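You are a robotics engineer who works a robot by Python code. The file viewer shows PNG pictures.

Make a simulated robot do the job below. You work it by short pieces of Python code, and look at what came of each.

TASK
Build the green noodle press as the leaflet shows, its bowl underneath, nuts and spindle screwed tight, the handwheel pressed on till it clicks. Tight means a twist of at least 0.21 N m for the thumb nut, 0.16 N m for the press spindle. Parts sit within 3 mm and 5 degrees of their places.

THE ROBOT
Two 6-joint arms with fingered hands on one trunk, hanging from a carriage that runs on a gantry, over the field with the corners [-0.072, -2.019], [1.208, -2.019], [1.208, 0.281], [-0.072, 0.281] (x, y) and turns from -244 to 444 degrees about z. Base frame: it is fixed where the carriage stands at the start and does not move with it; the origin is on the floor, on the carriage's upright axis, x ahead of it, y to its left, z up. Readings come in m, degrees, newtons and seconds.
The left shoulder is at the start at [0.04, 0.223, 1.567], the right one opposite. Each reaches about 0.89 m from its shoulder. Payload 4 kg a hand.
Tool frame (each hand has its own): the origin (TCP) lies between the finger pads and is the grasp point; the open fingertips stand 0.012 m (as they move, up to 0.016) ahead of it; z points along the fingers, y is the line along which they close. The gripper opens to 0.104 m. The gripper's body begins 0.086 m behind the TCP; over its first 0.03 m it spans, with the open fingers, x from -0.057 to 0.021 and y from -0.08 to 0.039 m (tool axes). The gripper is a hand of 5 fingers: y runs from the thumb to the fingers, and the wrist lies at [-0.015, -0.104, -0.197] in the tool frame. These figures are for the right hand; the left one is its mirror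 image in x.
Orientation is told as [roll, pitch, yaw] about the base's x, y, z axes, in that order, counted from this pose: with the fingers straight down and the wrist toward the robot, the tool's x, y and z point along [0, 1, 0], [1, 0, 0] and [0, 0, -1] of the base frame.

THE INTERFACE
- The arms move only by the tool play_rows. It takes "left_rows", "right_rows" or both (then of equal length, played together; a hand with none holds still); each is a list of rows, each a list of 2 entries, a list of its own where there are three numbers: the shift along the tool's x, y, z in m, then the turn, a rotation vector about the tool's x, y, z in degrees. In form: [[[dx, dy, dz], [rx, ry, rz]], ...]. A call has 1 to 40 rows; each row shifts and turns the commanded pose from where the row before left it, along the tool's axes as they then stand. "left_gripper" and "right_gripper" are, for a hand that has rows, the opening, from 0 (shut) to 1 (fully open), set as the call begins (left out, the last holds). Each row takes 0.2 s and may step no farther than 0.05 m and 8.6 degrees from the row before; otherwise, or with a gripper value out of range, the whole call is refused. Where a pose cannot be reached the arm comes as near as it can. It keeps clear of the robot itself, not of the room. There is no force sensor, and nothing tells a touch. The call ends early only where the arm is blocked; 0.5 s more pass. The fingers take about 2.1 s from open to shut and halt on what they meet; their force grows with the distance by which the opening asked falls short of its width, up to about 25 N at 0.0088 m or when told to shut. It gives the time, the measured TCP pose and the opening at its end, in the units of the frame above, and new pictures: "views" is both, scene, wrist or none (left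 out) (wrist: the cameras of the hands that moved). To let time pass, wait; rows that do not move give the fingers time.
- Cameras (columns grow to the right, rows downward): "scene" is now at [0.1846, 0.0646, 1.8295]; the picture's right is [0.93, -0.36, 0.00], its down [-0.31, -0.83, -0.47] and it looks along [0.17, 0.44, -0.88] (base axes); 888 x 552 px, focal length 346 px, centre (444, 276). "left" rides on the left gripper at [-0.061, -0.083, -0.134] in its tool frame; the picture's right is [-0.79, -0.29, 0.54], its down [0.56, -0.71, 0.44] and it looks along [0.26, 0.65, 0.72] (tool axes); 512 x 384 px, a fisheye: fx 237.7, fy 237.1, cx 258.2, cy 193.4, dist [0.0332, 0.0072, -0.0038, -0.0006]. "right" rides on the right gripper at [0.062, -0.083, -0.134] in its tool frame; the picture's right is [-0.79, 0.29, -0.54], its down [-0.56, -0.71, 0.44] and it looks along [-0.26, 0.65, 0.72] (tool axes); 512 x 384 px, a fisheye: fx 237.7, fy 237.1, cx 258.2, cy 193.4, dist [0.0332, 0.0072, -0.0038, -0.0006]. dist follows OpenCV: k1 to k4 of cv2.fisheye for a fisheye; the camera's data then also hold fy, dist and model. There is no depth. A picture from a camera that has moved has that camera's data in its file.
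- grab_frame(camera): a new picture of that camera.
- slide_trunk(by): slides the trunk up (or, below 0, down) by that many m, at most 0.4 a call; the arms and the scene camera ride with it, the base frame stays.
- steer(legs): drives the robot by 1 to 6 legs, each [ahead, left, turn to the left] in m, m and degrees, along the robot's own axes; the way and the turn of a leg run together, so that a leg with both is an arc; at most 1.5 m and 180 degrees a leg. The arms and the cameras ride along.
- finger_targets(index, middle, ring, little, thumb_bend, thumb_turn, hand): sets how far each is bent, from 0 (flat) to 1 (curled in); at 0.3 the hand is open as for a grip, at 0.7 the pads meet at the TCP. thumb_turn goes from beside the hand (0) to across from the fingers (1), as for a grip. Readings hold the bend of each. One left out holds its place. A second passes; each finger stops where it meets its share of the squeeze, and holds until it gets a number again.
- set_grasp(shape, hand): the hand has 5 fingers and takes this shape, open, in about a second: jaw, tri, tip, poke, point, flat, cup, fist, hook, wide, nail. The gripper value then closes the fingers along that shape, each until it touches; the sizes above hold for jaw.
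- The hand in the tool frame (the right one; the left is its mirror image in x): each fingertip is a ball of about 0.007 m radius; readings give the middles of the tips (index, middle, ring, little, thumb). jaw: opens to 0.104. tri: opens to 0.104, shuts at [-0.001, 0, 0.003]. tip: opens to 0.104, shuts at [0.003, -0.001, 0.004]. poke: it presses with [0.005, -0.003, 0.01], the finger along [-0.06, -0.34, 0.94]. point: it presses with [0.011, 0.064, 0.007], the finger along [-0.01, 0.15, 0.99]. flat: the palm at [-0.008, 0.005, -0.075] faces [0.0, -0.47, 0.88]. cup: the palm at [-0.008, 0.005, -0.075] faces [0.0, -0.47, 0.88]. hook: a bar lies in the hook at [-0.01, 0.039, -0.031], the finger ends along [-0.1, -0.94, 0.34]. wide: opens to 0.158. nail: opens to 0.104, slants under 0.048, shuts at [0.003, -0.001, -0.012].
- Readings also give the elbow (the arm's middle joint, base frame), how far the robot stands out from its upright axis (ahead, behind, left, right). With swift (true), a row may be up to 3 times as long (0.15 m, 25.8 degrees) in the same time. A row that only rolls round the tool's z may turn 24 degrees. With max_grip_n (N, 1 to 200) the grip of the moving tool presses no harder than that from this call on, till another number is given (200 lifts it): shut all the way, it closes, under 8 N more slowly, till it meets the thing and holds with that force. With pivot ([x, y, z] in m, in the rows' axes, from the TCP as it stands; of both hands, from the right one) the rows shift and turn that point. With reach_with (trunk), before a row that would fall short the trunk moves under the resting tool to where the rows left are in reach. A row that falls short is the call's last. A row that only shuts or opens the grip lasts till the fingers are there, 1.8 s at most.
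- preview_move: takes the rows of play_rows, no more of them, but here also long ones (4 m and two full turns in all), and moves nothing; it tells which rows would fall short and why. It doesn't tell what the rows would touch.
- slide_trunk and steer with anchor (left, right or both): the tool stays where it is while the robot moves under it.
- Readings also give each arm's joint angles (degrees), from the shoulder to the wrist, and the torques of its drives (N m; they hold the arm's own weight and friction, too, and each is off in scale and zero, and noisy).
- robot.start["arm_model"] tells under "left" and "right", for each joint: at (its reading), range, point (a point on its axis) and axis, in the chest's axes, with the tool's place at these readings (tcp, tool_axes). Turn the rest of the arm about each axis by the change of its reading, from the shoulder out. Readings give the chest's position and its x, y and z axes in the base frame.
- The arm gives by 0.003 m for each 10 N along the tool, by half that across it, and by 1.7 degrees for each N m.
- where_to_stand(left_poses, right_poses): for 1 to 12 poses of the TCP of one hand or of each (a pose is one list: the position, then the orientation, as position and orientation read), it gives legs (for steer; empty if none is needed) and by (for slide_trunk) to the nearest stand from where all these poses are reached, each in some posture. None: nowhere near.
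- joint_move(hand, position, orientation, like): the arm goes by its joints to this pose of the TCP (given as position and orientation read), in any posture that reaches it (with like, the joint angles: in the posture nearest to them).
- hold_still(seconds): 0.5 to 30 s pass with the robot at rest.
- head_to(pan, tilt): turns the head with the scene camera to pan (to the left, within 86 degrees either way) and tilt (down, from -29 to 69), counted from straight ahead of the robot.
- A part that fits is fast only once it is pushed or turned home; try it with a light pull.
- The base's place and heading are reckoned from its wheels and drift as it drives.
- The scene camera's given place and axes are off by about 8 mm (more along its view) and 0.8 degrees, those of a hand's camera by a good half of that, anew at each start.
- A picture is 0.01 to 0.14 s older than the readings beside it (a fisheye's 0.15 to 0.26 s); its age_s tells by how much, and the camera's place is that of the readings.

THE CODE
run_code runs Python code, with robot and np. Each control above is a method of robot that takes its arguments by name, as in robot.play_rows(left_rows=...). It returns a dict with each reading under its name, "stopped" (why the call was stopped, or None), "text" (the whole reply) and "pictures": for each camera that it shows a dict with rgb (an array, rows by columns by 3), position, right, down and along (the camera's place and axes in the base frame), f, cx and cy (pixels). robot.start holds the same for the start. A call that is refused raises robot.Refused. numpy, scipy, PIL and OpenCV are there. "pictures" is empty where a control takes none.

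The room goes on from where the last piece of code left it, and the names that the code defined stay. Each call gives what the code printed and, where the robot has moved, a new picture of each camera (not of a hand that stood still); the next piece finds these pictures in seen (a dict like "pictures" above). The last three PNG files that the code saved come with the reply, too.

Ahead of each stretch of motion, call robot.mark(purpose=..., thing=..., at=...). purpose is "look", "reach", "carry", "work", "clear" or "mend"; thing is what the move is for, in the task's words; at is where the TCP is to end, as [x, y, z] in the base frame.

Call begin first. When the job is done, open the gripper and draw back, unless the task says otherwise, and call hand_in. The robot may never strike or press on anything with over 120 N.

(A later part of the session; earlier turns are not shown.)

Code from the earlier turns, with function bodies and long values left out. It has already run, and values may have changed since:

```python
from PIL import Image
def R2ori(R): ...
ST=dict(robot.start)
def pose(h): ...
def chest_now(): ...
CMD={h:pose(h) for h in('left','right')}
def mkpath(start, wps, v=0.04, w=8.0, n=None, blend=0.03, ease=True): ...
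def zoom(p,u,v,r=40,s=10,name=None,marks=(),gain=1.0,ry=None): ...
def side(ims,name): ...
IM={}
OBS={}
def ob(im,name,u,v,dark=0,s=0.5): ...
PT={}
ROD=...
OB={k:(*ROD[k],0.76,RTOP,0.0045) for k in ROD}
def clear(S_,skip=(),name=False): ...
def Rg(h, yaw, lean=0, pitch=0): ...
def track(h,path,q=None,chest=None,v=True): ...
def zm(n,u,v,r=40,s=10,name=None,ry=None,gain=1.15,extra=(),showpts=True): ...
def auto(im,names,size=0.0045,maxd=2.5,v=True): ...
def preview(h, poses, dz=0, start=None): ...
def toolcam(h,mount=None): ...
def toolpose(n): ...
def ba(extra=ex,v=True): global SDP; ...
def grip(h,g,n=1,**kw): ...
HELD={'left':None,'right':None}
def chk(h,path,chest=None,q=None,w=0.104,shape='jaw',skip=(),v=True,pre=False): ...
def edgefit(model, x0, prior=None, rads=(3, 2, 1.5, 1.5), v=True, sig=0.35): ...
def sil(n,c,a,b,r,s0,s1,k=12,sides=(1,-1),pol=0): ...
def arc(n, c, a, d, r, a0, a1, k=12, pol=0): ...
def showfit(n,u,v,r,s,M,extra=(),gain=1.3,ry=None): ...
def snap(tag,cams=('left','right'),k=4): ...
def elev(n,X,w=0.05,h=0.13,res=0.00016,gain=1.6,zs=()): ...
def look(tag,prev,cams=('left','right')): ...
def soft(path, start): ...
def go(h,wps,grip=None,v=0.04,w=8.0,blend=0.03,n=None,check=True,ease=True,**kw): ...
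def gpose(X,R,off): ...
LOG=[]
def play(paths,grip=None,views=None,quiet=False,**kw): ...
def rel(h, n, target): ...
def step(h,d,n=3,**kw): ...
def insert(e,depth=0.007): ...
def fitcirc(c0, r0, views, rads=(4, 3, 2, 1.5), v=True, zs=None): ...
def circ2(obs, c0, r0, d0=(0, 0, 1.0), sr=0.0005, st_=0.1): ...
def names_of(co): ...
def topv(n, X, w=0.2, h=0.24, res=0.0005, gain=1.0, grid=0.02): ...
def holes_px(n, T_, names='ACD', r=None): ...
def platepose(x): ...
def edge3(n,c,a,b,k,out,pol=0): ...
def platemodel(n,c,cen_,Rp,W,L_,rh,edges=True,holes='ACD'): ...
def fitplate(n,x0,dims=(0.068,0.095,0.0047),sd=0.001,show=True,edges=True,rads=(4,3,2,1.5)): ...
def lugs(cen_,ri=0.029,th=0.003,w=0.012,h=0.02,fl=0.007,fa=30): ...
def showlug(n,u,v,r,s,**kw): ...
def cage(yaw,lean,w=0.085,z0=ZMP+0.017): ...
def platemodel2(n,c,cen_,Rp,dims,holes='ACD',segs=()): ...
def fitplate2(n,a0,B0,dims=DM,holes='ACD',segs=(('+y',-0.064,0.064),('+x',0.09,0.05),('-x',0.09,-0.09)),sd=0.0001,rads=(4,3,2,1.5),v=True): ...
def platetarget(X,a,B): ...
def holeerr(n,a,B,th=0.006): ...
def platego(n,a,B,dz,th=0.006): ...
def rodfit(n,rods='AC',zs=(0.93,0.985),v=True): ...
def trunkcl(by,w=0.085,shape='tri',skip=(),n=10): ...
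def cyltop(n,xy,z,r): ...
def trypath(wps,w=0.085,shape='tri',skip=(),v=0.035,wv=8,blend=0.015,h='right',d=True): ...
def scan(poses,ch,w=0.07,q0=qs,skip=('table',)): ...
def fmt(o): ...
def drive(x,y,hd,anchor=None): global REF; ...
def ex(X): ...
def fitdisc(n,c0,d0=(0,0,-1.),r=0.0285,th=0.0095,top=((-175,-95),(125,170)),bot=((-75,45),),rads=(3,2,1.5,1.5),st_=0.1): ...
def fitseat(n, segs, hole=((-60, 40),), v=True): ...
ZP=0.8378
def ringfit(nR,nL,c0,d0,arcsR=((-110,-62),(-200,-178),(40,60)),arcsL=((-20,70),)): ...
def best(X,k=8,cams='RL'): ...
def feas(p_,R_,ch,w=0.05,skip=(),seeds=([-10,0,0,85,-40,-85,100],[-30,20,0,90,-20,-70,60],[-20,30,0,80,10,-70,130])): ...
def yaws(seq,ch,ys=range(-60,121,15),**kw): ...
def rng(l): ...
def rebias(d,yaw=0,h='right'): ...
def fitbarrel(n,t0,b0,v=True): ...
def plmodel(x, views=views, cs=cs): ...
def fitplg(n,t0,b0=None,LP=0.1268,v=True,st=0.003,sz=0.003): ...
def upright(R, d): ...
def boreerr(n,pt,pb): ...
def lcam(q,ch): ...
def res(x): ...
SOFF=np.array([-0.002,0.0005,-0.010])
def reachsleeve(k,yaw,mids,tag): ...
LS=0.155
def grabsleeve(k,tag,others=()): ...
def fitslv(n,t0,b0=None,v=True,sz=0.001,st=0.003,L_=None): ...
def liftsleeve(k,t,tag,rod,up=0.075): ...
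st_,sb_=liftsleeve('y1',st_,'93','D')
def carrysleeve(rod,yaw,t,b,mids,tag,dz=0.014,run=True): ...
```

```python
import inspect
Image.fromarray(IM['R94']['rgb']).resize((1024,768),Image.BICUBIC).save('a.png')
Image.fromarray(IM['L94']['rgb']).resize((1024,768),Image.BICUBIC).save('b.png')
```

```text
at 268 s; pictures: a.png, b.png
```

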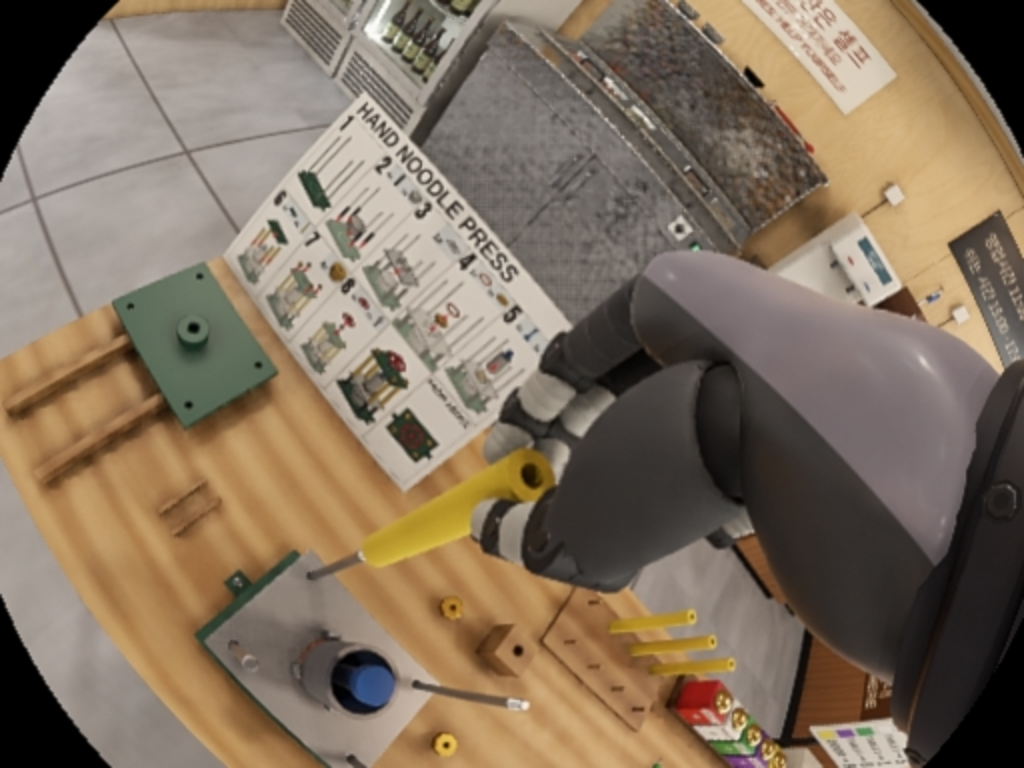

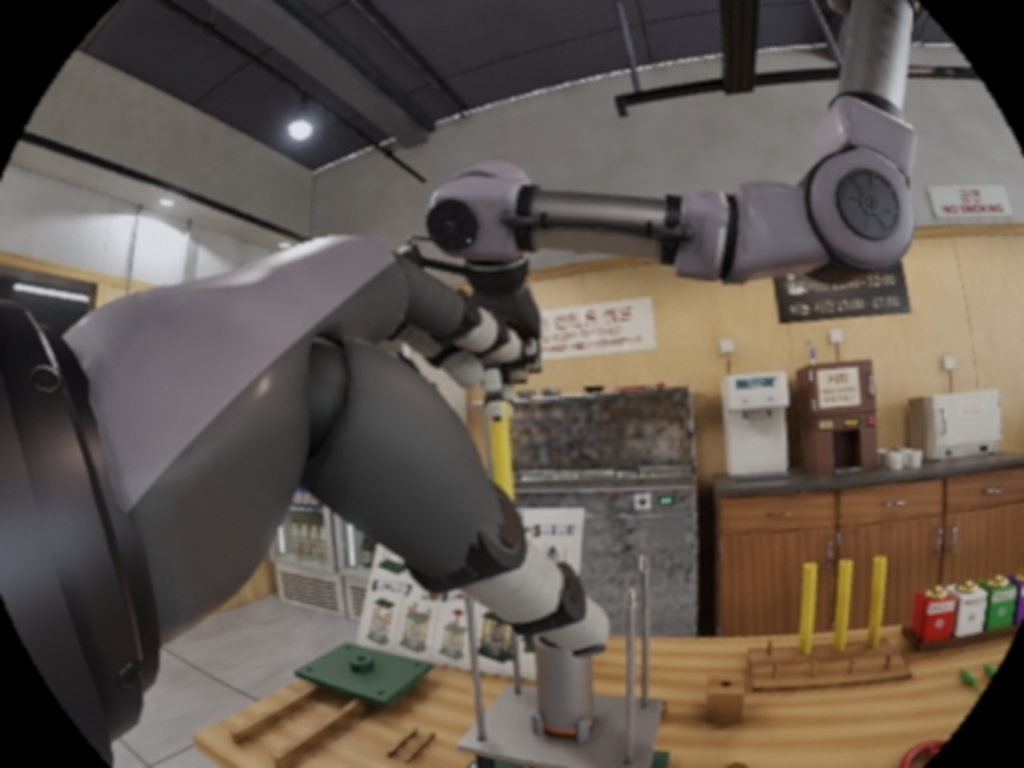

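```python
print([n for (i,n) in OBS if i=='R94'],[n for (i,n) in OBS if i=='L94'])
print({k:np.round(v,4).tolist() for k,v in PT.items()})
zm('R94',200,320,80,6,'a.png',ry=64)
zm('R94',320,325,60,7,'b.png')
```

```text
['gA', 'gB', 'gC', 'gD', 'boss'] []
{'bA': [0.1428, 0.4113, 0.752], 'bB': [0.2922, 0.4113, 0.7519], 'bC': [0.1427, 0.6211, 0.7516], 'bD': [0.2922, 0.6211, 0.752], 'blk': [0.397, 0.3457, 0.7904], 'boss': [0.3372, 0.896, 0.7907], 'gA': [0.2872, 0.821, 0.7727], 'gC': [0.2874, 0.9712, 0.7725], 'gD': [0.3874, 0.9712, 0.7725], 'k1': [0.5692, 0.3826, 0.8161], 'k2': [0.4903, 0.3483, 0.8162], 'k3': [0.4805, 0.1809, 0.8264], 'k4': [0.306, 0.3173, 0.8161], 'mA': [0.1172, 0.8208, 0.7686], 'mB': [0.2174, 0.8208, 0.7686], 'n1': [0.3886, 0.4388, 0.7592], 'n2': [0.2528, 0.3313, 0.7596], 'ringc': [0.2173, 0.5158, 0.752], 'sL': [0.2173, 0.6335, 0.7474], 'sR': [0.2172, 0.3986, 0.7475], 'y1': [0.5567, 0.2661, 0.9062], 'y2': [0.5565, 0.2059, 0.9063], 'y3': [0.5566, 0.1458, 0.9063], 'y4': [0.5564, 0.0859, 0.9064], 'gB': [0.3872, 0.821, 0.7727], 'mC': [0.1173, 0.9712, 0.7685], 'mD': [0.2175, 0.9712, 0.7685], 'n3': [0.1159, 0.1738, 0.7594], 'n4': [0.1255, 0.0812, 0.7594], 'tA': [0.1677, 0.4405, 1.0197], 'tB': [0.2679, 0.4405, 1.0196], 'rA': [0.1677, 0.4405, 0.7521], 'rB': [0.2679, 0.4406, 0.7521], 'rC': [0.1677, 0.591, 0.7524], 'rD': [0.2679, 0.5912, 0.7525], 'tC': [0.1677, 0.591, 1.0196], 'tD': [0.2678, 0.5911, 1.0197], 'pC': [0.1507, 0.6116, 0.8372], 'pD': [0.2868, 0.6116, 0.8371]}
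at 268 s; pictures: a.png, b.png
```

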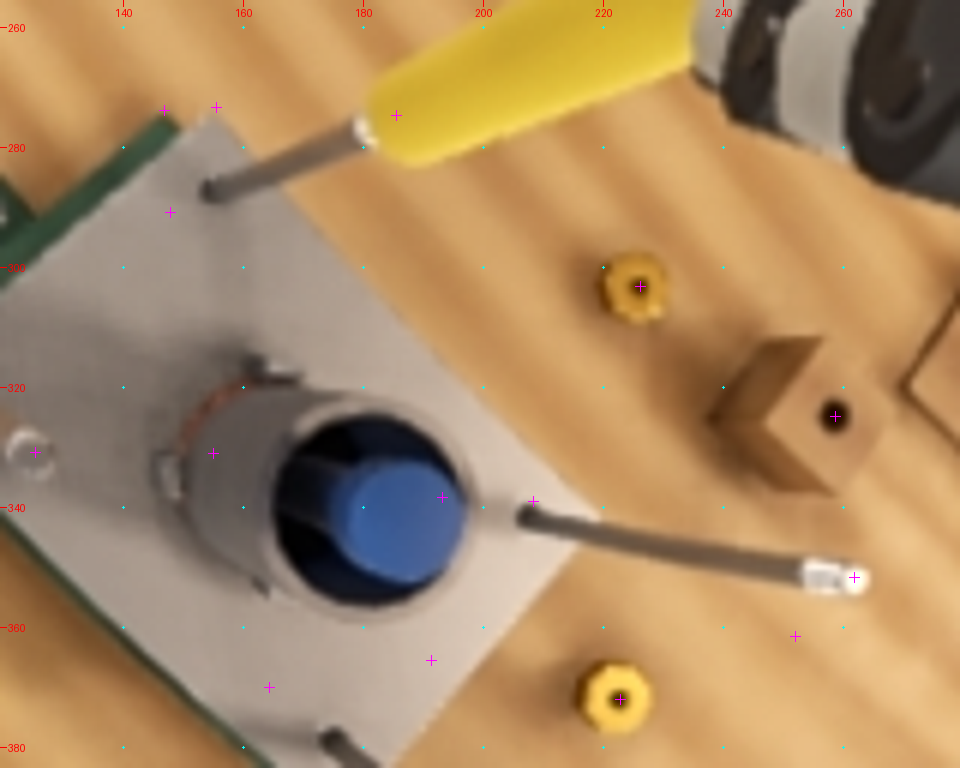

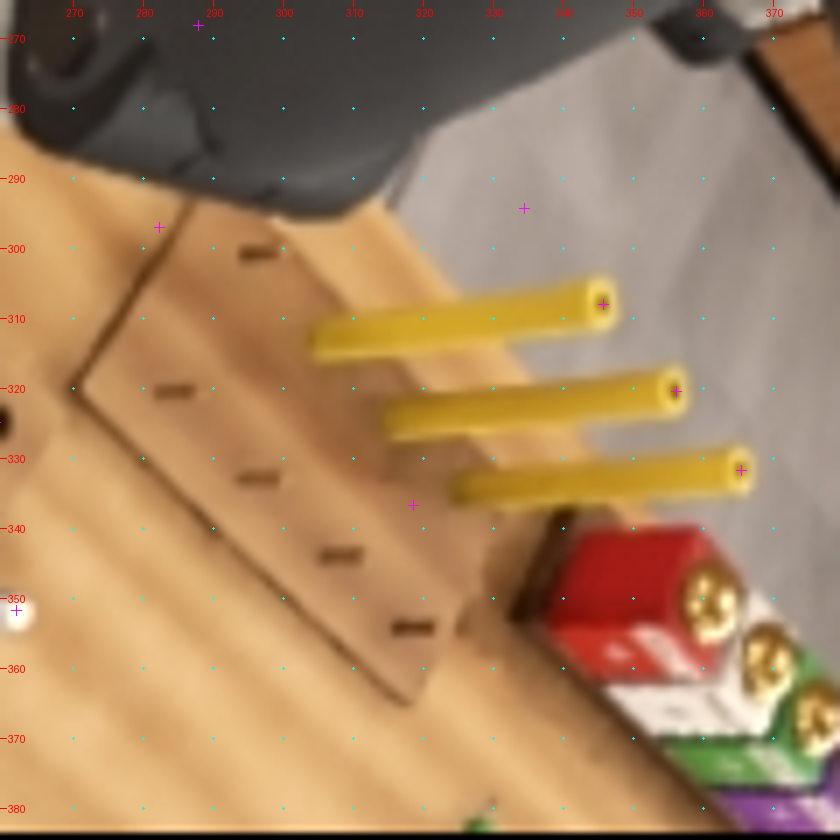

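```python
auto('R94',['n1','n2','blk','y2','y3','y4'],maxd=2.5)
ob('R94','tB',261.9,352.0,s=0.4); ob('R94','tC',124.4,331.0,s=0.4)
ba(ex,v=False)
t,b,M=fitslv('R94',st_,sb_,sz=0.0005)
p,R=toolpose('R94');print('tool',p,'t,b',t,b,'bottom-tip',(p+R@b-PT['tD'])*1e3,'tilt',np.degrees((R@(t-b))[:2]/LS))
o,M2=rodfit('R94','BD',zs=(0.87,0.99))
o,M3=rodfit('R94','D',zs=(0.87,0.99))
showfit('R94',205,275,65,7,M+M2).save('a.png')
print(CMD['right'][0],pose('right')[0])
```

```text
R94 n1(-0.1,0.1) n2(-0.2,0.1) blk(-0.1,-0.0) y2(-0.1,-0.1) y3(-0.2,-0.0) y4(-0.4,-0.2)
fit mm [-2.59  1.27 -9.14 -1.2  -0.75 10.28] sd [0.26 0.33 0.47 0.22 0.29 0.1 ] rms 0.58
tool [0.2651 0.5934 1.1776] t,b [-0.0026  0.0013 -0.0091] [-0.0012 -0.0008  0.1458] bottom-tip [-0.5205 -1.3916 12.0937] tilt [-0.0817  0.6469]
fit mm [-0.19 -0.52  3.68] sd [0.18 0.15 0.07] rms 0.35
fit mm [ 0.65 -0.8   3.75] sd [1.82 0.61 0.11] rms 0.42
[0.266  0.593  1.1793] [0.266  0.5954 1.1775]
at 268 s; pictures: a.png
```

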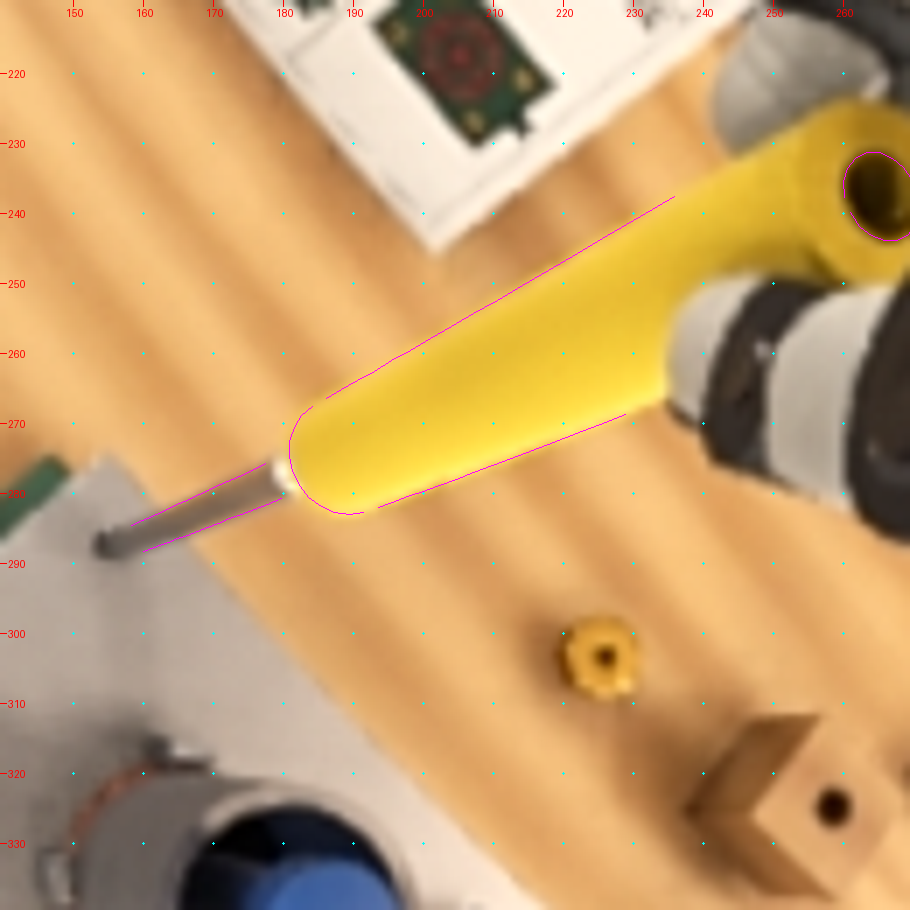

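```python
def slverr(n,rod,t,b,rods=None,nL=None):
    t,b,M=fitslv(n,t,b,sz=0.0005);p,R=toolpose(n)
    o,M2=rodfit(n,rods or rod,zs=(0.87,0.985))
    e=p+R@b-PT['t'+rod];print('t,b',t,b,'bottom-tip',(e*1e3).round(2),'minus rod off',((e[:2]-o)*1e3).round(2),'tilt',np.degrees((R@(t-b))[:2]/LS).round(2))
    ims=[showfit(n,195,275,45,8,M+M2)]
    if nL: ims.append(elev(nL,PT['t'+rod]+[0,0,0.01]))
    side(ims,'a.png');return t,b,e-np.r_[o*0.7,0]
st_,sb_=t,b
robot.mark(purpose='carry',thing='yellow sleeve',at=[0.266,0.594,0.983])
step('right',[0.0003,0.0009,-0.009],n=2)
look('95','94',cams=('right',))
st_,sb_,e=slverr('R95','D',st_,sb_,'BD')
```

```text
right [0.2662 0.5937 1.1695] [-1.1, -0.6, 20.0] err mm [-0.1 -0.2 -0.8] deg 0.55 w 0.0142 q [18.2, 6.9, 0.0, 82.2, -30.3, -92.4, 74.1]
 big R95 tC [1. 0.]
fit mm [-2.6   1.35 -9.   -1.09 -1.1  10.25] sd [0.26 0.33 0.47 0.3  0.39 0.1 ] rms 0.64
fit mm [ 0.06 -0.56  3.68] sd [0.17 0.14 0.07] rms 0.32
t,b [-0.0026  0.0014 -0.009 ] [-0.0011 -0.0011  0.146 ] bottom-tip [ 0.99 -1.44  4.  ] minus rod off [ 0.94 -0.88] tilt [0.11 0.58]
at 269 s; pictures: scene, right, a.png
```

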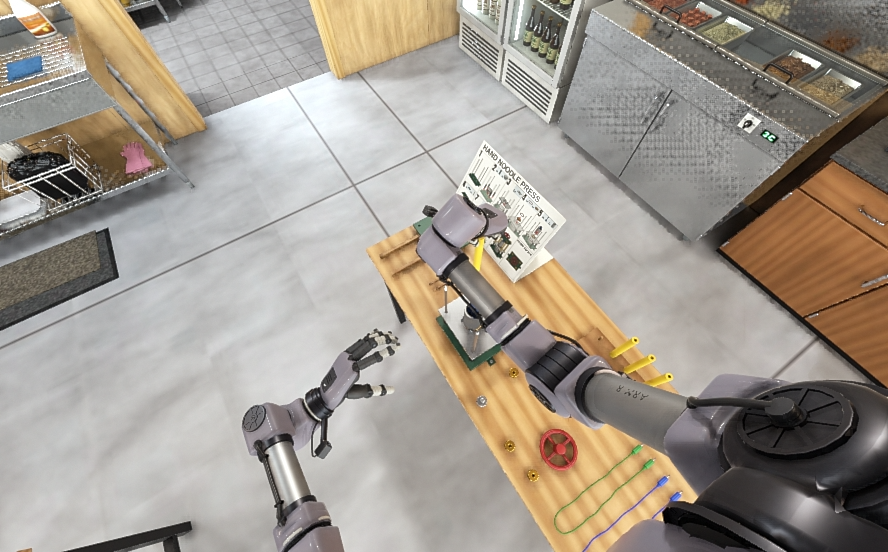

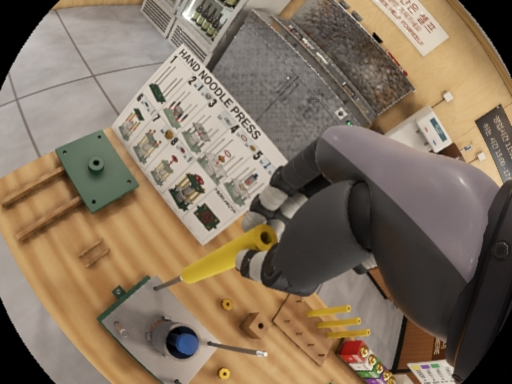

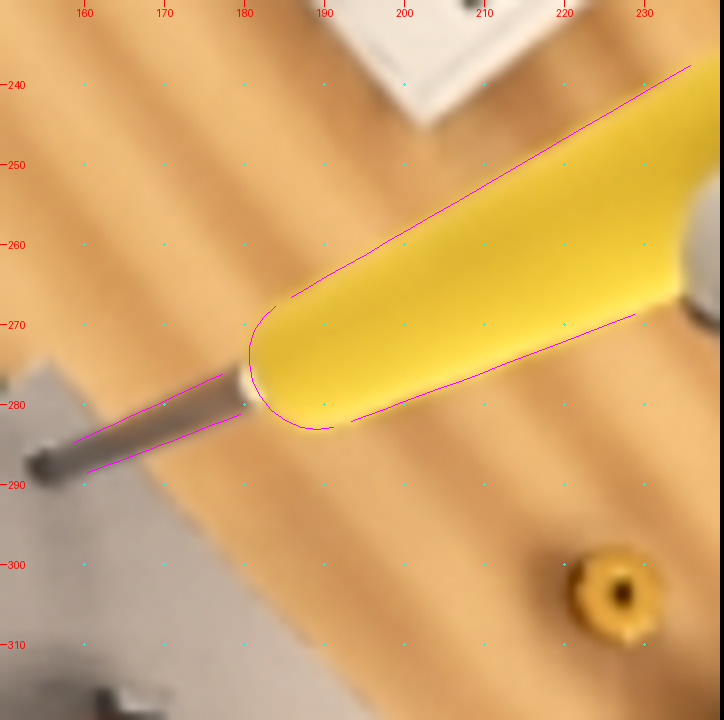

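```python
insert(e,0.010)
look('96','95',cams=('right',))
st2,sb2,e=slverr('R96','D',st_,sb_,'BD')
print(LOG[-2]['tq'],LOG[-1]['tq'])
```

```text
right [0.2656 0.5945 1.1547] [-1.1, -0.6, 20.0] err mm [ 0.3 -0.5 -1.6] deg 0.55 w 0.0142 q [18.1, 6.6, 0.0, 79.9, -30.6, -90.4, 75.3]
fit mm [-2.7   1.4  -8.84 -0.84 -0.9  10.24] sd [0.26 0.33 0.47 0.22 0.28 0.1 ] rms 0.42
fit mm [-0.07 -0.64  3.7 ] sd [0.17 0.14 0.07] rms 0.32
t,b [-0.0027  0.0014 -0.0088] [-0.0008 -0.0009  0.1461] bottom-tip [ -0.05  -1.12 -10.38] minus rod off [ 0.02 -0.49] tilt [0.1  0.46]
[14.53  3.19  0.28  6.86 -1.56  0.36  0.38] [13.78  4.51 -0.16  7.11 -1.42  0.35  0.4 ]
at 270 s; pictures: scene, right, a.png
```

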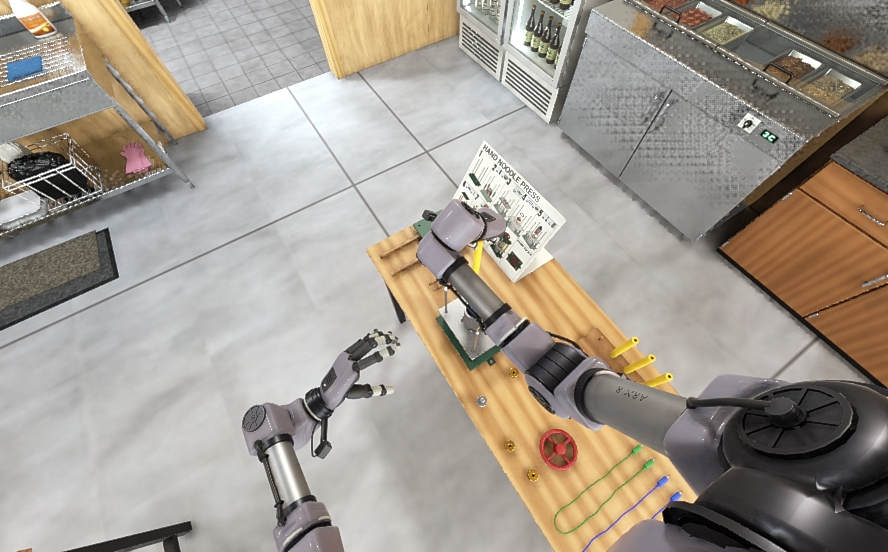

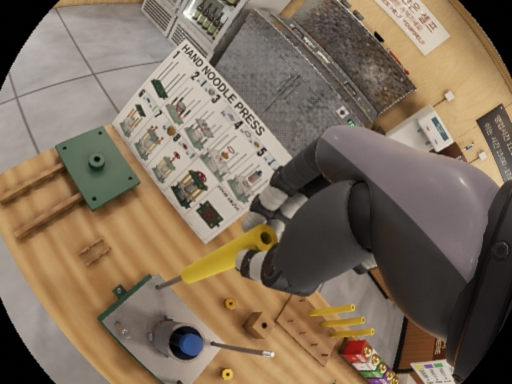

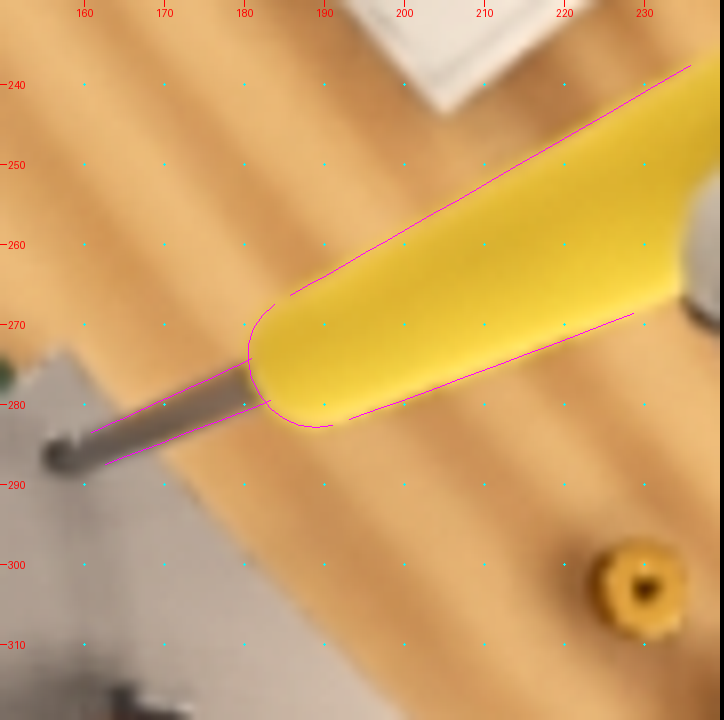

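```python
def slidedown(n,rod,t,b,run=True,gap=0.0015):
    p,R=toolpose(n);Ru=upright(R,b-t);xy=PT['t'+rod][:2]+[-0.0001,-0.0005]
    zb=(p+R@b)[2];w1=rel('right',n,gpose(np.r_[xy,zb-0.04],Ru,b));w2=rel('right',n,gpose(np.r_[xy,ZP+gap],Ru,b))
    path=soft(mkpath(CMD['right'],[w1,w2],0.022,8,blend=0.01),CMD['right']);Q,E=track('right',path,v=False);print(len(path),E.max(),Q[-1].round(0),preview({'right':path}) if 0 else '')
    HELD['right']=np.zeros((0,4))
    c=chk('right',path,w=0.05,shape='tri',v=False,pre=True,skip=('rod'+rod,rod));print({k:c[k] for k in c if k not in('Q',)})
    if run: play({'right':path})
    return path
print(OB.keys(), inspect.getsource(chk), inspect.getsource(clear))
path=slidedown('R96','D',st2,sb2,run=False)
```

```text
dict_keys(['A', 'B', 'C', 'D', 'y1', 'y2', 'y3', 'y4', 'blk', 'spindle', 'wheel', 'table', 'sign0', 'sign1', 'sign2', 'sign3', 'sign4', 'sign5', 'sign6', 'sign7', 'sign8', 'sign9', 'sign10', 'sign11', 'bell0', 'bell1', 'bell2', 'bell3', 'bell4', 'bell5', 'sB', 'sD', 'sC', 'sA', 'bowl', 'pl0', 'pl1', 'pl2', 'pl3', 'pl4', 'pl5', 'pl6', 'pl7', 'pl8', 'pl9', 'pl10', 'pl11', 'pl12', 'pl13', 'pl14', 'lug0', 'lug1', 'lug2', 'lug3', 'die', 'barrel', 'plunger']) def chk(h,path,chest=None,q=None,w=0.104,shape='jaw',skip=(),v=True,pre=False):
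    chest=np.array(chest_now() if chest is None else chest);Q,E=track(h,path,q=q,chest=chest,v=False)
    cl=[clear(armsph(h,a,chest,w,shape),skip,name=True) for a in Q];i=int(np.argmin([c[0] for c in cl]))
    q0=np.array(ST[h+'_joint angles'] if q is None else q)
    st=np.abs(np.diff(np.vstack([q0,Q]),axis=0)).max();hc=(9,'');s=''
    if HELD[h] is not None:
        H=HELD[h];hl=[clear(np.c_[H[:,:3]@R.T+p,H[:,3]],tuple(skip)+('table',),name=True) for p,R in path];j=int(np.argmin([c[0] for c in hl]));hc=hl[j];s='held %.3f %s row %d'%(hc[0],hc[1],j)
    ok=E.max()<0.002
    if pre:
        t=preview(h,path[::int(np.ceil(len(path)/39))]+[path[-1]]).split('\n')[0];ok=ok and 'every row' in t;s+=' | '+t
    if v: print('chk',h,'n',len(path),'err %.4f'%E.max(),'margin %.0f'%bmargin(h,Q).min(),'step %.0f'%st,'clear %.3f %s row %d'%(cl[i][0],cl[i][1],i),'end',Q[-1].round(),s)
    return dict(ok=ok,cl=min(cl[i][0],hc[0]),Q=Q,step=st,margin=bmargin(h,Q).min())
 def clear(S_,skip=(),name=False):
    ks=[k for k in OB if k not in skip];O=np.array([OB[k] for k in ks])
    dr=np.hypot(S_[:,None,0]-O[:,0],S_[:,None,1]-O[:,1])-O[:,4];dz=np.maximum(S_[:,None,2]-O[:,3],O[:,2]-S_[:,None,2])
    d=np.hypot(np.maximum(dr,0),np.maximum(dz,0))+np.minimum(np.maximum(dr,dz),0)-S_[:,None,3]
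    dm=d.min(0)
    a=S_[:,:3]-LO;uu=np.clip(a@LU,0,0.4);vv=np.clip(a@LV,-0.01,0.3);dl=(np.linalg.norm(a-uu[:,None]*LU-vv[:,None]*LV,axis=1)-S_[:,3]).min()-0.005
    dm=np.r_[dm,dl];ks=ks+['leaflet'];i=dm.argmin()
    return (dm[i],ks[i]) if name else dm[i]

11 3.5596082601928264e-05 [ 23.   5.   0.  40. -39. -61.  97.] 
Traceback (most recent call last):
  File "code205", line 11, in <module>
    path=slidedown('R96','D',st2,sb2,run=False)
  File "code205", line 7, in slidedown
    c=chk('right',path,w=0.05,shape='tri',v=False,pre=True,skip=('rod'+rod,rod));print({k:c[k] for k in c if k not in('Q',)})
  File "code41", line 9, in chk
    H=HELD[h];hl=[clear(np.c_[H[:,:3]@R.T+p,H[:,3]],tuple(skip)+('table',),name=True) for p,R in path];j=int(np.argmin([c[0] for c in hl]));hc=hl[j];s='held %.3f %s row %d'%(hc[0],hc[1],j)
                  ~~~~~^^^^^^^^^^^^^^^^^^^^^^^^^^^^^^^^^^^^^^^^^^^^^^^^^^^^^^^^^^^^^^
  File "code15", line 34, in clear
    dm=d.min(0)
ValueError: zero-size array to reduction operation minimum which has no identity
at 270 s; pictures: none, as the robot has not moved
```

```python
def slidedown(n,rod,t,b,run=True,gap=0.0015):
    p,R=toolpose(n);Ru=upright(R,b-t);xy=PT['t'+rod][:2]+[-0.0001,-0.0005]
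    zb=(p+R@b)[2];w1=rel('right',n,gpose(np.r_[xy,zb-0.04],Ru,b));w2=rel('right',n,gpose(np.r_[xy,ZP+gap],Ru,b))
    path=soft(mkpath(CMD['right'],[w1,w2],0.022,8,blend=0.01),CMD['right'])
    HELD['right']=None
    c=chk('right',path,w=0.02,shape='tri',v=True,pre=True,skip=(rod,))
    assert c['ok'] and c['cl']>0.006
    if run: play({'right':path})
    return path
path=slidedown('R96','D',st2,sb2)
look('97','96',cams=('right',))
print(LOG[-2]['tq'],LOG[-1]['tq'])
t,b,M=fitslv('R97',st2,sb2,sz=0.0005);p,R=toolpose('R97');print(p+R@t,p+R@b,t,b)
showfit('R97',225,260,60,7,M).save('a.png')
```

```text
chk right n 11 err 0.0000 margin 26 step 6 clear 0.046 C row 10 end [ 23.   5.   0.  40. -39. -61.  97.]  | every row is in reach
right [0.2653 0.5936 0.9857] [-0.8, -1.0, 20.1] err mm [ 0.3 -0.8 -0.6] deg 0.52 w 0.0143 q [22.5, 4.8, 0.0, 40.1, -38.3, -60.7, 96.6]
[13.78  4.51 -0.16  7.11 -1.42  0.35  0.4 ] [14.15  2.66 -0.06  6.44 -1.28  0.17  0.4 ]
fit mm [-2.99  2.17 -8.87 -0.05 -1.79  9.7 ] sd [0.27 0.36 0.49 0.25 0.3  0.11] rms 0.67
[0.2685 0.5911 0.9948] [0.267  0.5914 0.8398] [-0.003   0.0022 -0.0089] [-0.0001 -0.0018  0.1461]
at 273 s; pictures: scene, right, a.png
```

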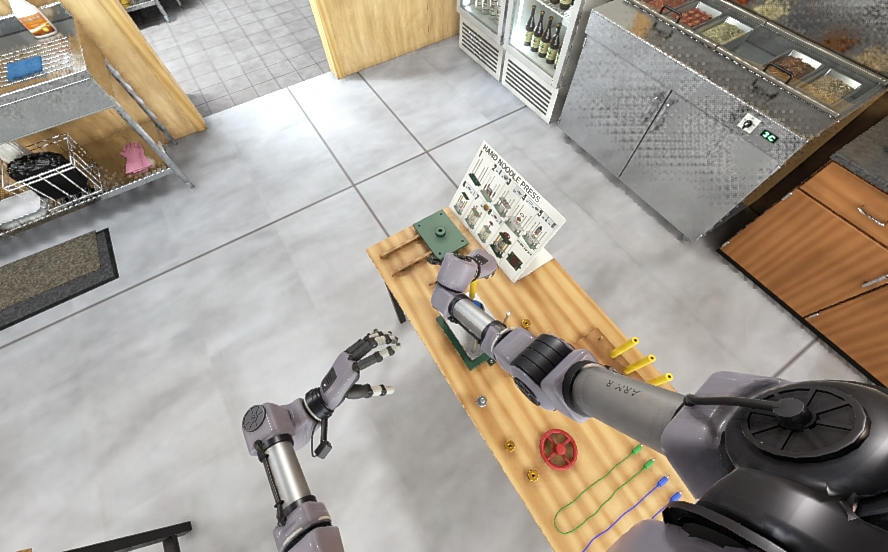

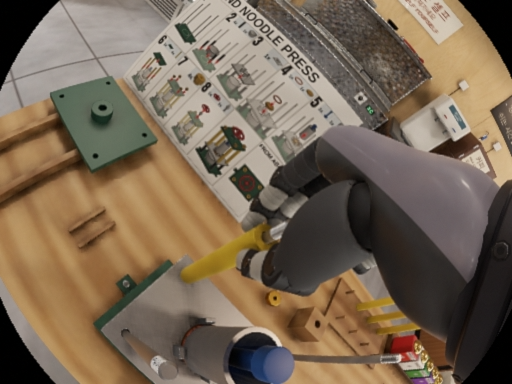

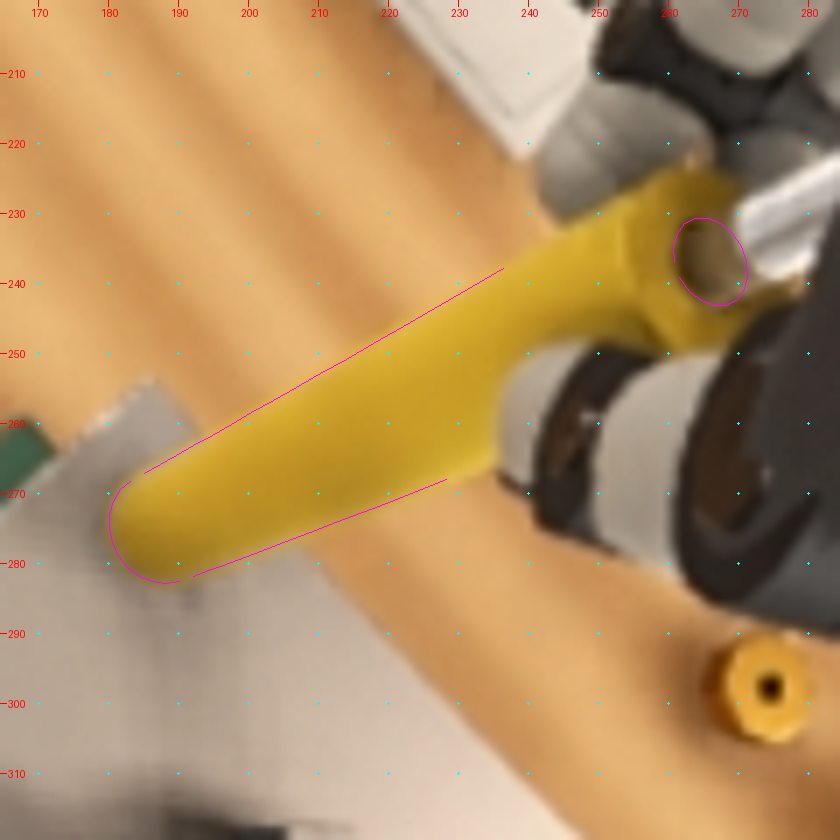

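```python
OB['yD']=(*PT['tD'][:2],0.83,0.993,0.0105)
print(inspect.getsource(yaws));print(SOFF)
for k in ['y2','y3','y4']:
    print(k,yaws(PT[k]+[0,0,-0.009]), yaws(PT[k]+[0,0,0.06]))
for r in 'CBA':
    print(r,yaws(PT['t'+r]+[0,0,-0.036]), yaws(PT['t'+r]+[0,0,0.17]))
```

```text
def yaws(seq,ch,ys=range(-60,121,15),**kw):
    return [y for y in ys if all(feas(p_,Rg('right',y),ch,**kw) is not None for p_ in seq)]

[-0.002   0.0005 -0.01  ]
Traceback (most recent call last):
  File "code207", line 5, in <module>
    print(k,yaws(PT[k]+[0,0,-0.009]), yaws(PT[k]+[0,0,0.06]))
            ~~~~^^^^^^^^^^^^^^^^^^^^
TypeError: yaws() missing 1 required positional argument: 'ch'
at 273 s; pictures: none, as the robot has not moved
```

```python
ch=chest_now()
for k in ['y2','y3','y4']:
    print(k,yaws([PT[k]+[0,0,-0.009],PT[k]+[0,0,0.06]],ch,ys=range(-60,121,10)))
for r in 'CBA':
    print(r,yaws([PT['t'+r]+[0,0,-0.036],PT['t'+r]+[0,0,0.17]],ch,ys=range(-60,121,10)))
p,R=CMD['right']
for yaw in (0,10,20):
    R_=Rg('right',yaw);tg=gpose(PT['y2']+[0,0,0.038],R_,SOFF)
    path=trypath([(p+[0,0,0.085],R),(np.array([0.42,0.42,1.07]),Rg('right',(20+yaw)/2)),(tg[0]+[-0.01,0.005,0.035],R_),tg],w=0.045,v=0.045,d=False)
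```

```text
y2 [-60, -50, -40, -30, -20, -10, 0, 10, 20]
y3 [-60, -50, -40, -30, -20, -10, 0, 10]
y4 [-60, -50, -40, -30, -20, -10, 0, 10]
C [10, 20, 30, 40, 50, 60, 70, 80, 90, 100, 110, 120]
B [10, 20, 30, 40, 50, 60, 70, 80, 90, 100, 110, 120]
A [70, 80, 90, 100, 110, 120]
chk right n 17 err 0.0001 margin 26 step 11 clear 0.013 yD row 0 end [-33.  33.   0.  65.  -9. -44. 122.]  | every row is in reach
12:yD 21:D 47:D 59:D 82:B 78:B 92:B 118:B 142:B 167:B 152:y2 114:y2 80:y2 57:y2 35:y2 25:y2 23:y2
chk right n 17 err 0.0001 margin 24 step 11 clear 0.013 yD row 0 end [-36.  33.   0.  64. -15. -37. 120.]  | every row is in reach
12:yD 21:D 47:D 59:D 81:B 77:B 92:B 118:B 143:B 167:B 155:y2 117:y2 82:y2 58:y2 35:y2 25:y2 23:y2
chk right n 17 err 0.0001 margin 22 step 11 clear 0.013 yD row 0 end [-37.  34.   0.  62. -22. -28. 121.]  | every row is in reach
12:yD 21:D 47:D 59:D 80:B 77:B 92:B 120:B 145:B 168:B 157:y2 119:y2 84:y2 58:y2 35:y2 25:y2 23:y2
at 273 s; pictures: scene
```

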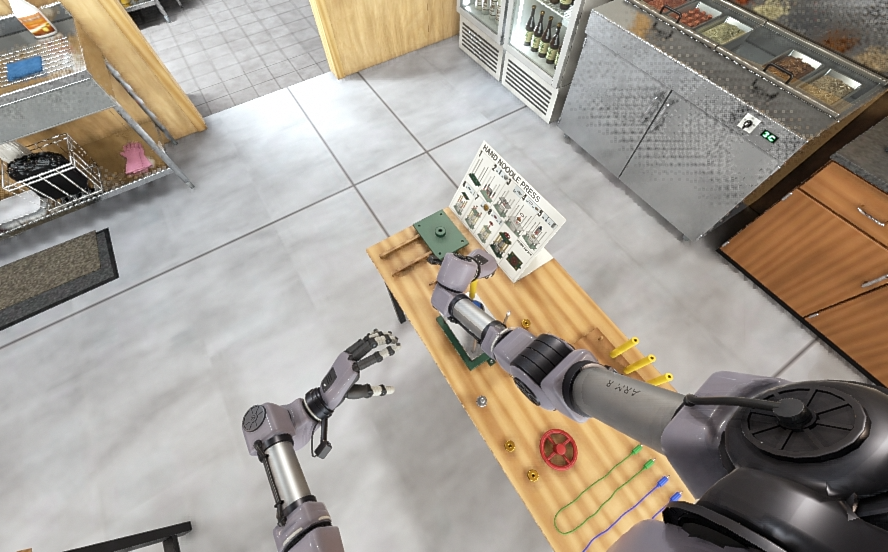

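```python
robot.mark(purpose='clear',thing='yellow sleeve',at=[0.265,0.594,1.07])
grip('right',0.42,n=1,max_grip_n=200)
p,R=CMD['right']
def reachsleeve(k,yaw,mids,tag):
    R_=Rg('right',yaw);tg=gpose(PT[k]+[0,0,0.038],R_,SOFF)
    path=trypath(mids+[(tg[0]+[-0.01,0.005,0.035],R_),tg],w=0.045,v=0.045,d=False)
    c=chk('right',path,w=0.045,shape='tri',v=False,pre=True);assert c['ok'] and c['cl']>0.010 and c['step']<20
    robot.mark(purpose='reach',thing='yellow sleeve',at=[float(v) for v in gpose(PT[k],R_,SOFF)[0]])
    play({'right':path},{'right':0.42},max_grip_n=200);snap(tag,cams=('right',))
reachsleeve('y2',5,[(p+[0,0,0.085],R),(np.array([0.42,0.42,1.07]),Rg('right',12))],'98')
zm('R98',256,260,130,3.5,'a.png',ry=110)
```

```text
w 0.0438 tips [[0.0076, 0.0298, 0.0045], [-0.0095, 0.0284, 0.0043], [-0.0265, -0.007, -0.0558], [-0.0424, -0.0102, -0.0619], [-0.0013, -0.0305, 0.0025]] bend [0.53, 0.53, 0.95, 0.96, 0.53, 1.0] t 274.4
chk right n 17 err 0.0001 margin 25 step 11 clear 0.013 yD row 0 end [-35.  33.   0.  65. -12. -41. 121.]  | every row is in reach
12:yD 21:D 47:D 59:D 82:B 78:B 92:B 118:B 142:B 167:B 153:y2 115:y2 81:y2 57:y2 35:y2 25:y2 23:y2
right [0.5544 0.2047 0.9329] [-0.3, 0.4, 5.0] err mm [-1.6 -3.3 -1.2] deg 0.50 w 0.0438 q [-35.3, 32.8, 0.0, 65.4, -11.3, -40.8, 121.0]
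at 278 s; pictures: scene, right, a.png
```

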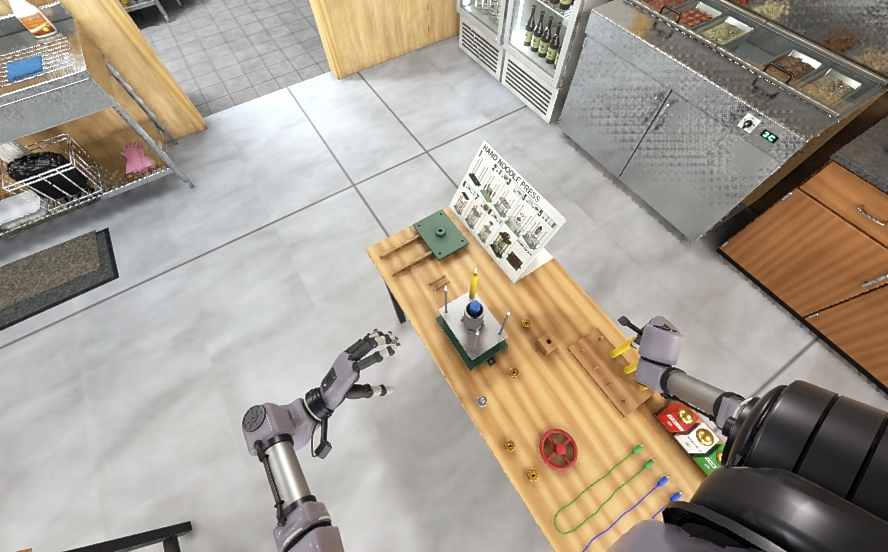

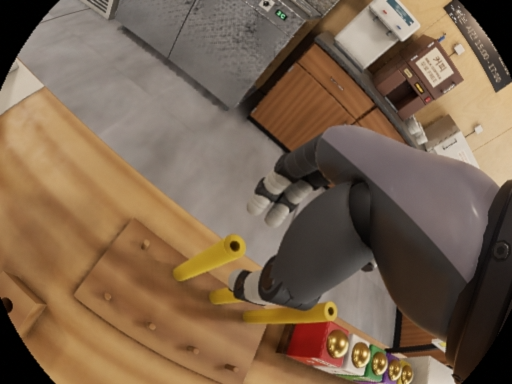

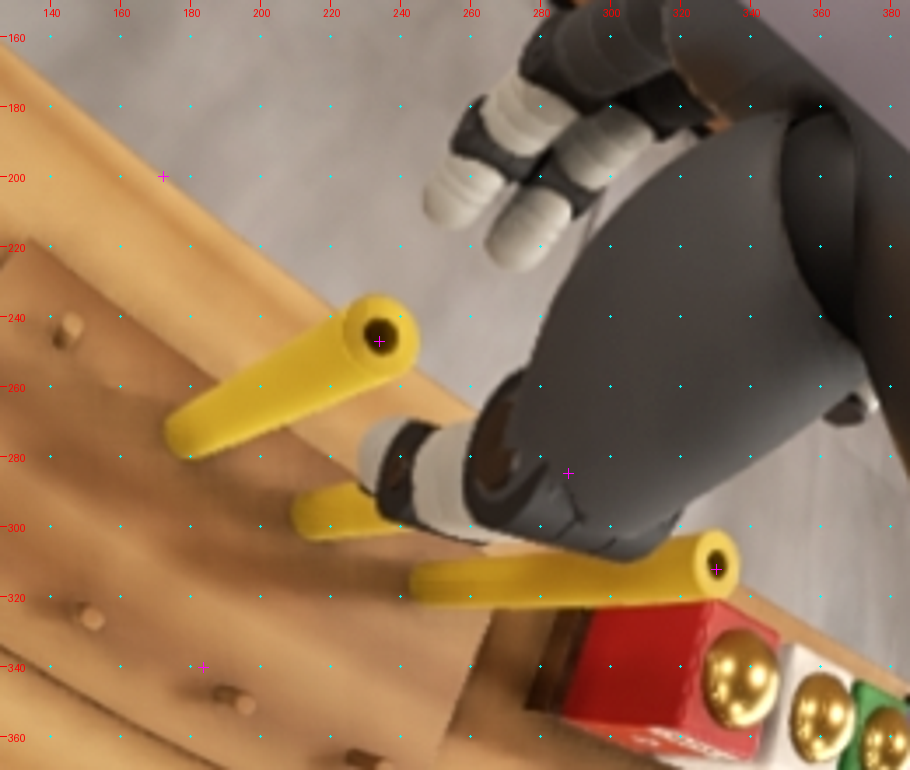

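```python
st_,sb_=grabsleeve('y2','98',['y4','blk'])
```

```text
code13:11: RuntimeWarning: invalid value encountered in scalar divide
  u,v=(ww*X).sum()/ww.sum(),(ww*Y).sum()/ww.sum()
R98 y2(0.2,-1.5) y4(0.1,-1.3) blk MISS
right [0.5562 0.2093 0.895 ] [-0.2, -0.3, 5.1] err mm [-2.2 -3.3 -1.1] deg 0.49 w 0.0438 q [-25.6, 28.7, 0.0, 49.2, -18.6, -33.1, 122.0]
fit mm [-3.16  0.5  -9.37 -2.17 -0.62 10.15] sd [0.43 0.55 0.81 0.27 0.34 0.09] rms 0.34
[-0.0032  0.0005 -0.0094] [-0.0022 -0.0006  0.1456] [[0.0076, 0.0298, 0.0045], [-0.0095, 0.0284, 0.0043], [-0.0265, -0.007, -0.0558], [-0.0424, -0.0102, -0.0619], [0.0002, -0.0301, 0.0032]]
at 280 s; pictures: scene, right, b.png
```

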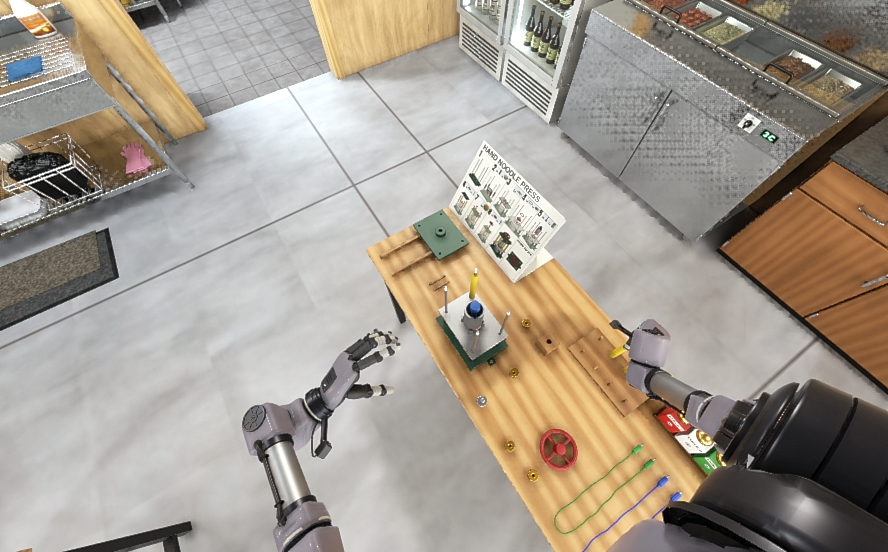

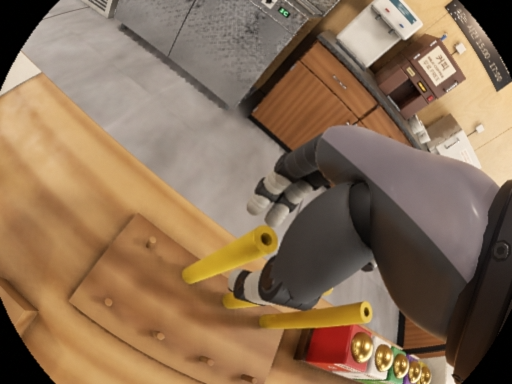

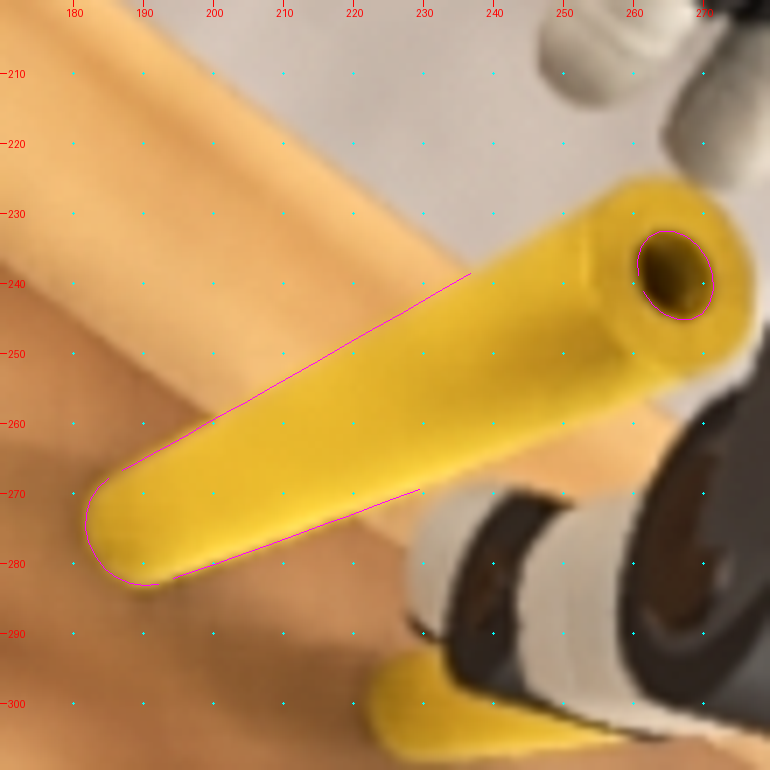

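```python
def liftsleeve(k,t,tag,rod,up=0.075):
    p,R=CMD['right'];d=R@((t-[-0.0022,0.0005,0])*[1,1,0])
    if np.linalg.norm(d)>0.0016: play({'right':[(p+d,R)]},{'right':0.3},quiet=True)
    grip('right',0.0,n=1,max_grip_n=8)
    robot.mark(purpose='carry',thing='yellow sleeve',at=[float(ROD[rod][0]),float(ROD[rod][1]),0.983])
    p,R=CMD['right'];play({'right':[(p+[0,0,up*f],R) for f in(0.08,0.3,0.62,0.9,1)]});print(ST['right_fingertips'],ST['right_grip_width'])
    OB[k]=(*PT[k][:2],0.745,0.79,0.005)
    snap(tag,cams=('right',));t,b,M=fitslv('R'+tag,np.array([-0.0024,0.001,t[2]]),sz=0.0005);print(t,b)
    side([showfit('R'+tag,225,255,55,7,M),zoom(IM['R'+tag],185,285,55,7)],'b.png');return t,b
st_,sb_=liftsleeve('y2',st_,'99','C',up=0.065)
for yaw in (30,45):
    carrysleeve('C',yaw,st_,sb_,[(np.array([0.47,0.31,1.12]),Rg('right',12)),(np.array([0.33,0.45,1.215]),Rg('right',yaw*0.8))],'100',run=False)
```

```text
w 0.0122 tips [[0.006, 0.0106, 0.0041], [-0.0096, 0.0127, 0.0041], [-0.0265, -0.007, -0.0558], [-0.0416, -0.0103, -0.0632], [0.0004, -0.0166, 0.0028]] bend [0.67, 0.66, 0.96, 0.97, 0.64, 1.0] t 281.4
right [0.5568 0.2098 0.9627] [-0.2, -0.3, 5.1] err mm [-1.6 -2.8  1.6] deg 0.49 w 0.0121 q [-40.1, 36.3, 0.0, 73.5, -8.7, -45.5, 122.6]
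[[0.0057, 0.0087, 0.0047], [-0.0096, 0.0127, 0.0041], [-0.0264, -0.005, -0.0646], [-0.0434, -0.0073, -0.0713], [-0.0001, -0.0151, 0.0023]] 0.0121
fit mm [-6.33 -0.65 -9.3  -1.53 -3.13 10.12] sd [0.27 0.34 0.48 0.21 0.26 0.09] rms 0.59
[-0.0063 -0.0006 -0.0093] [-0.0015 -0.0031  0.1456]
chk right n 19 err 0.0001 margin 8 step 12 clear 0.078 y3 row 0 end [ 19.  -6.   0.  83. -42. -89.  66.] held 0.015 C row 18 | every row is in reach
77:y3 105:y3 141:y3 179:y3 218:y3 237:B 216:B 197:B 186:B 182:B 185:B 186:B 181:B 182:D 172:D 165:C 154:C 151:C 150:C
fine 0.014986851645257714 step 4.386846409923436
chk right n 19 err 0.0001 margin 8 step 13 clear 0.078 y3 row 0 end [ 15.  -5.   0.  90. -36. -83.  52.] held 0.015 C row 18 | every row is in reach
77:y3 105:y3 142:y3 179:y3 218:y3 237:B 216:B 198:B 187:B 182:B 186:B 186:B 181:B 181:D 172:D 164:C 154:C 151:C 150:C
fine 0.014986851645257714 step 4.390825993893145
at 283 s; pictures: scene, right, b.png
```

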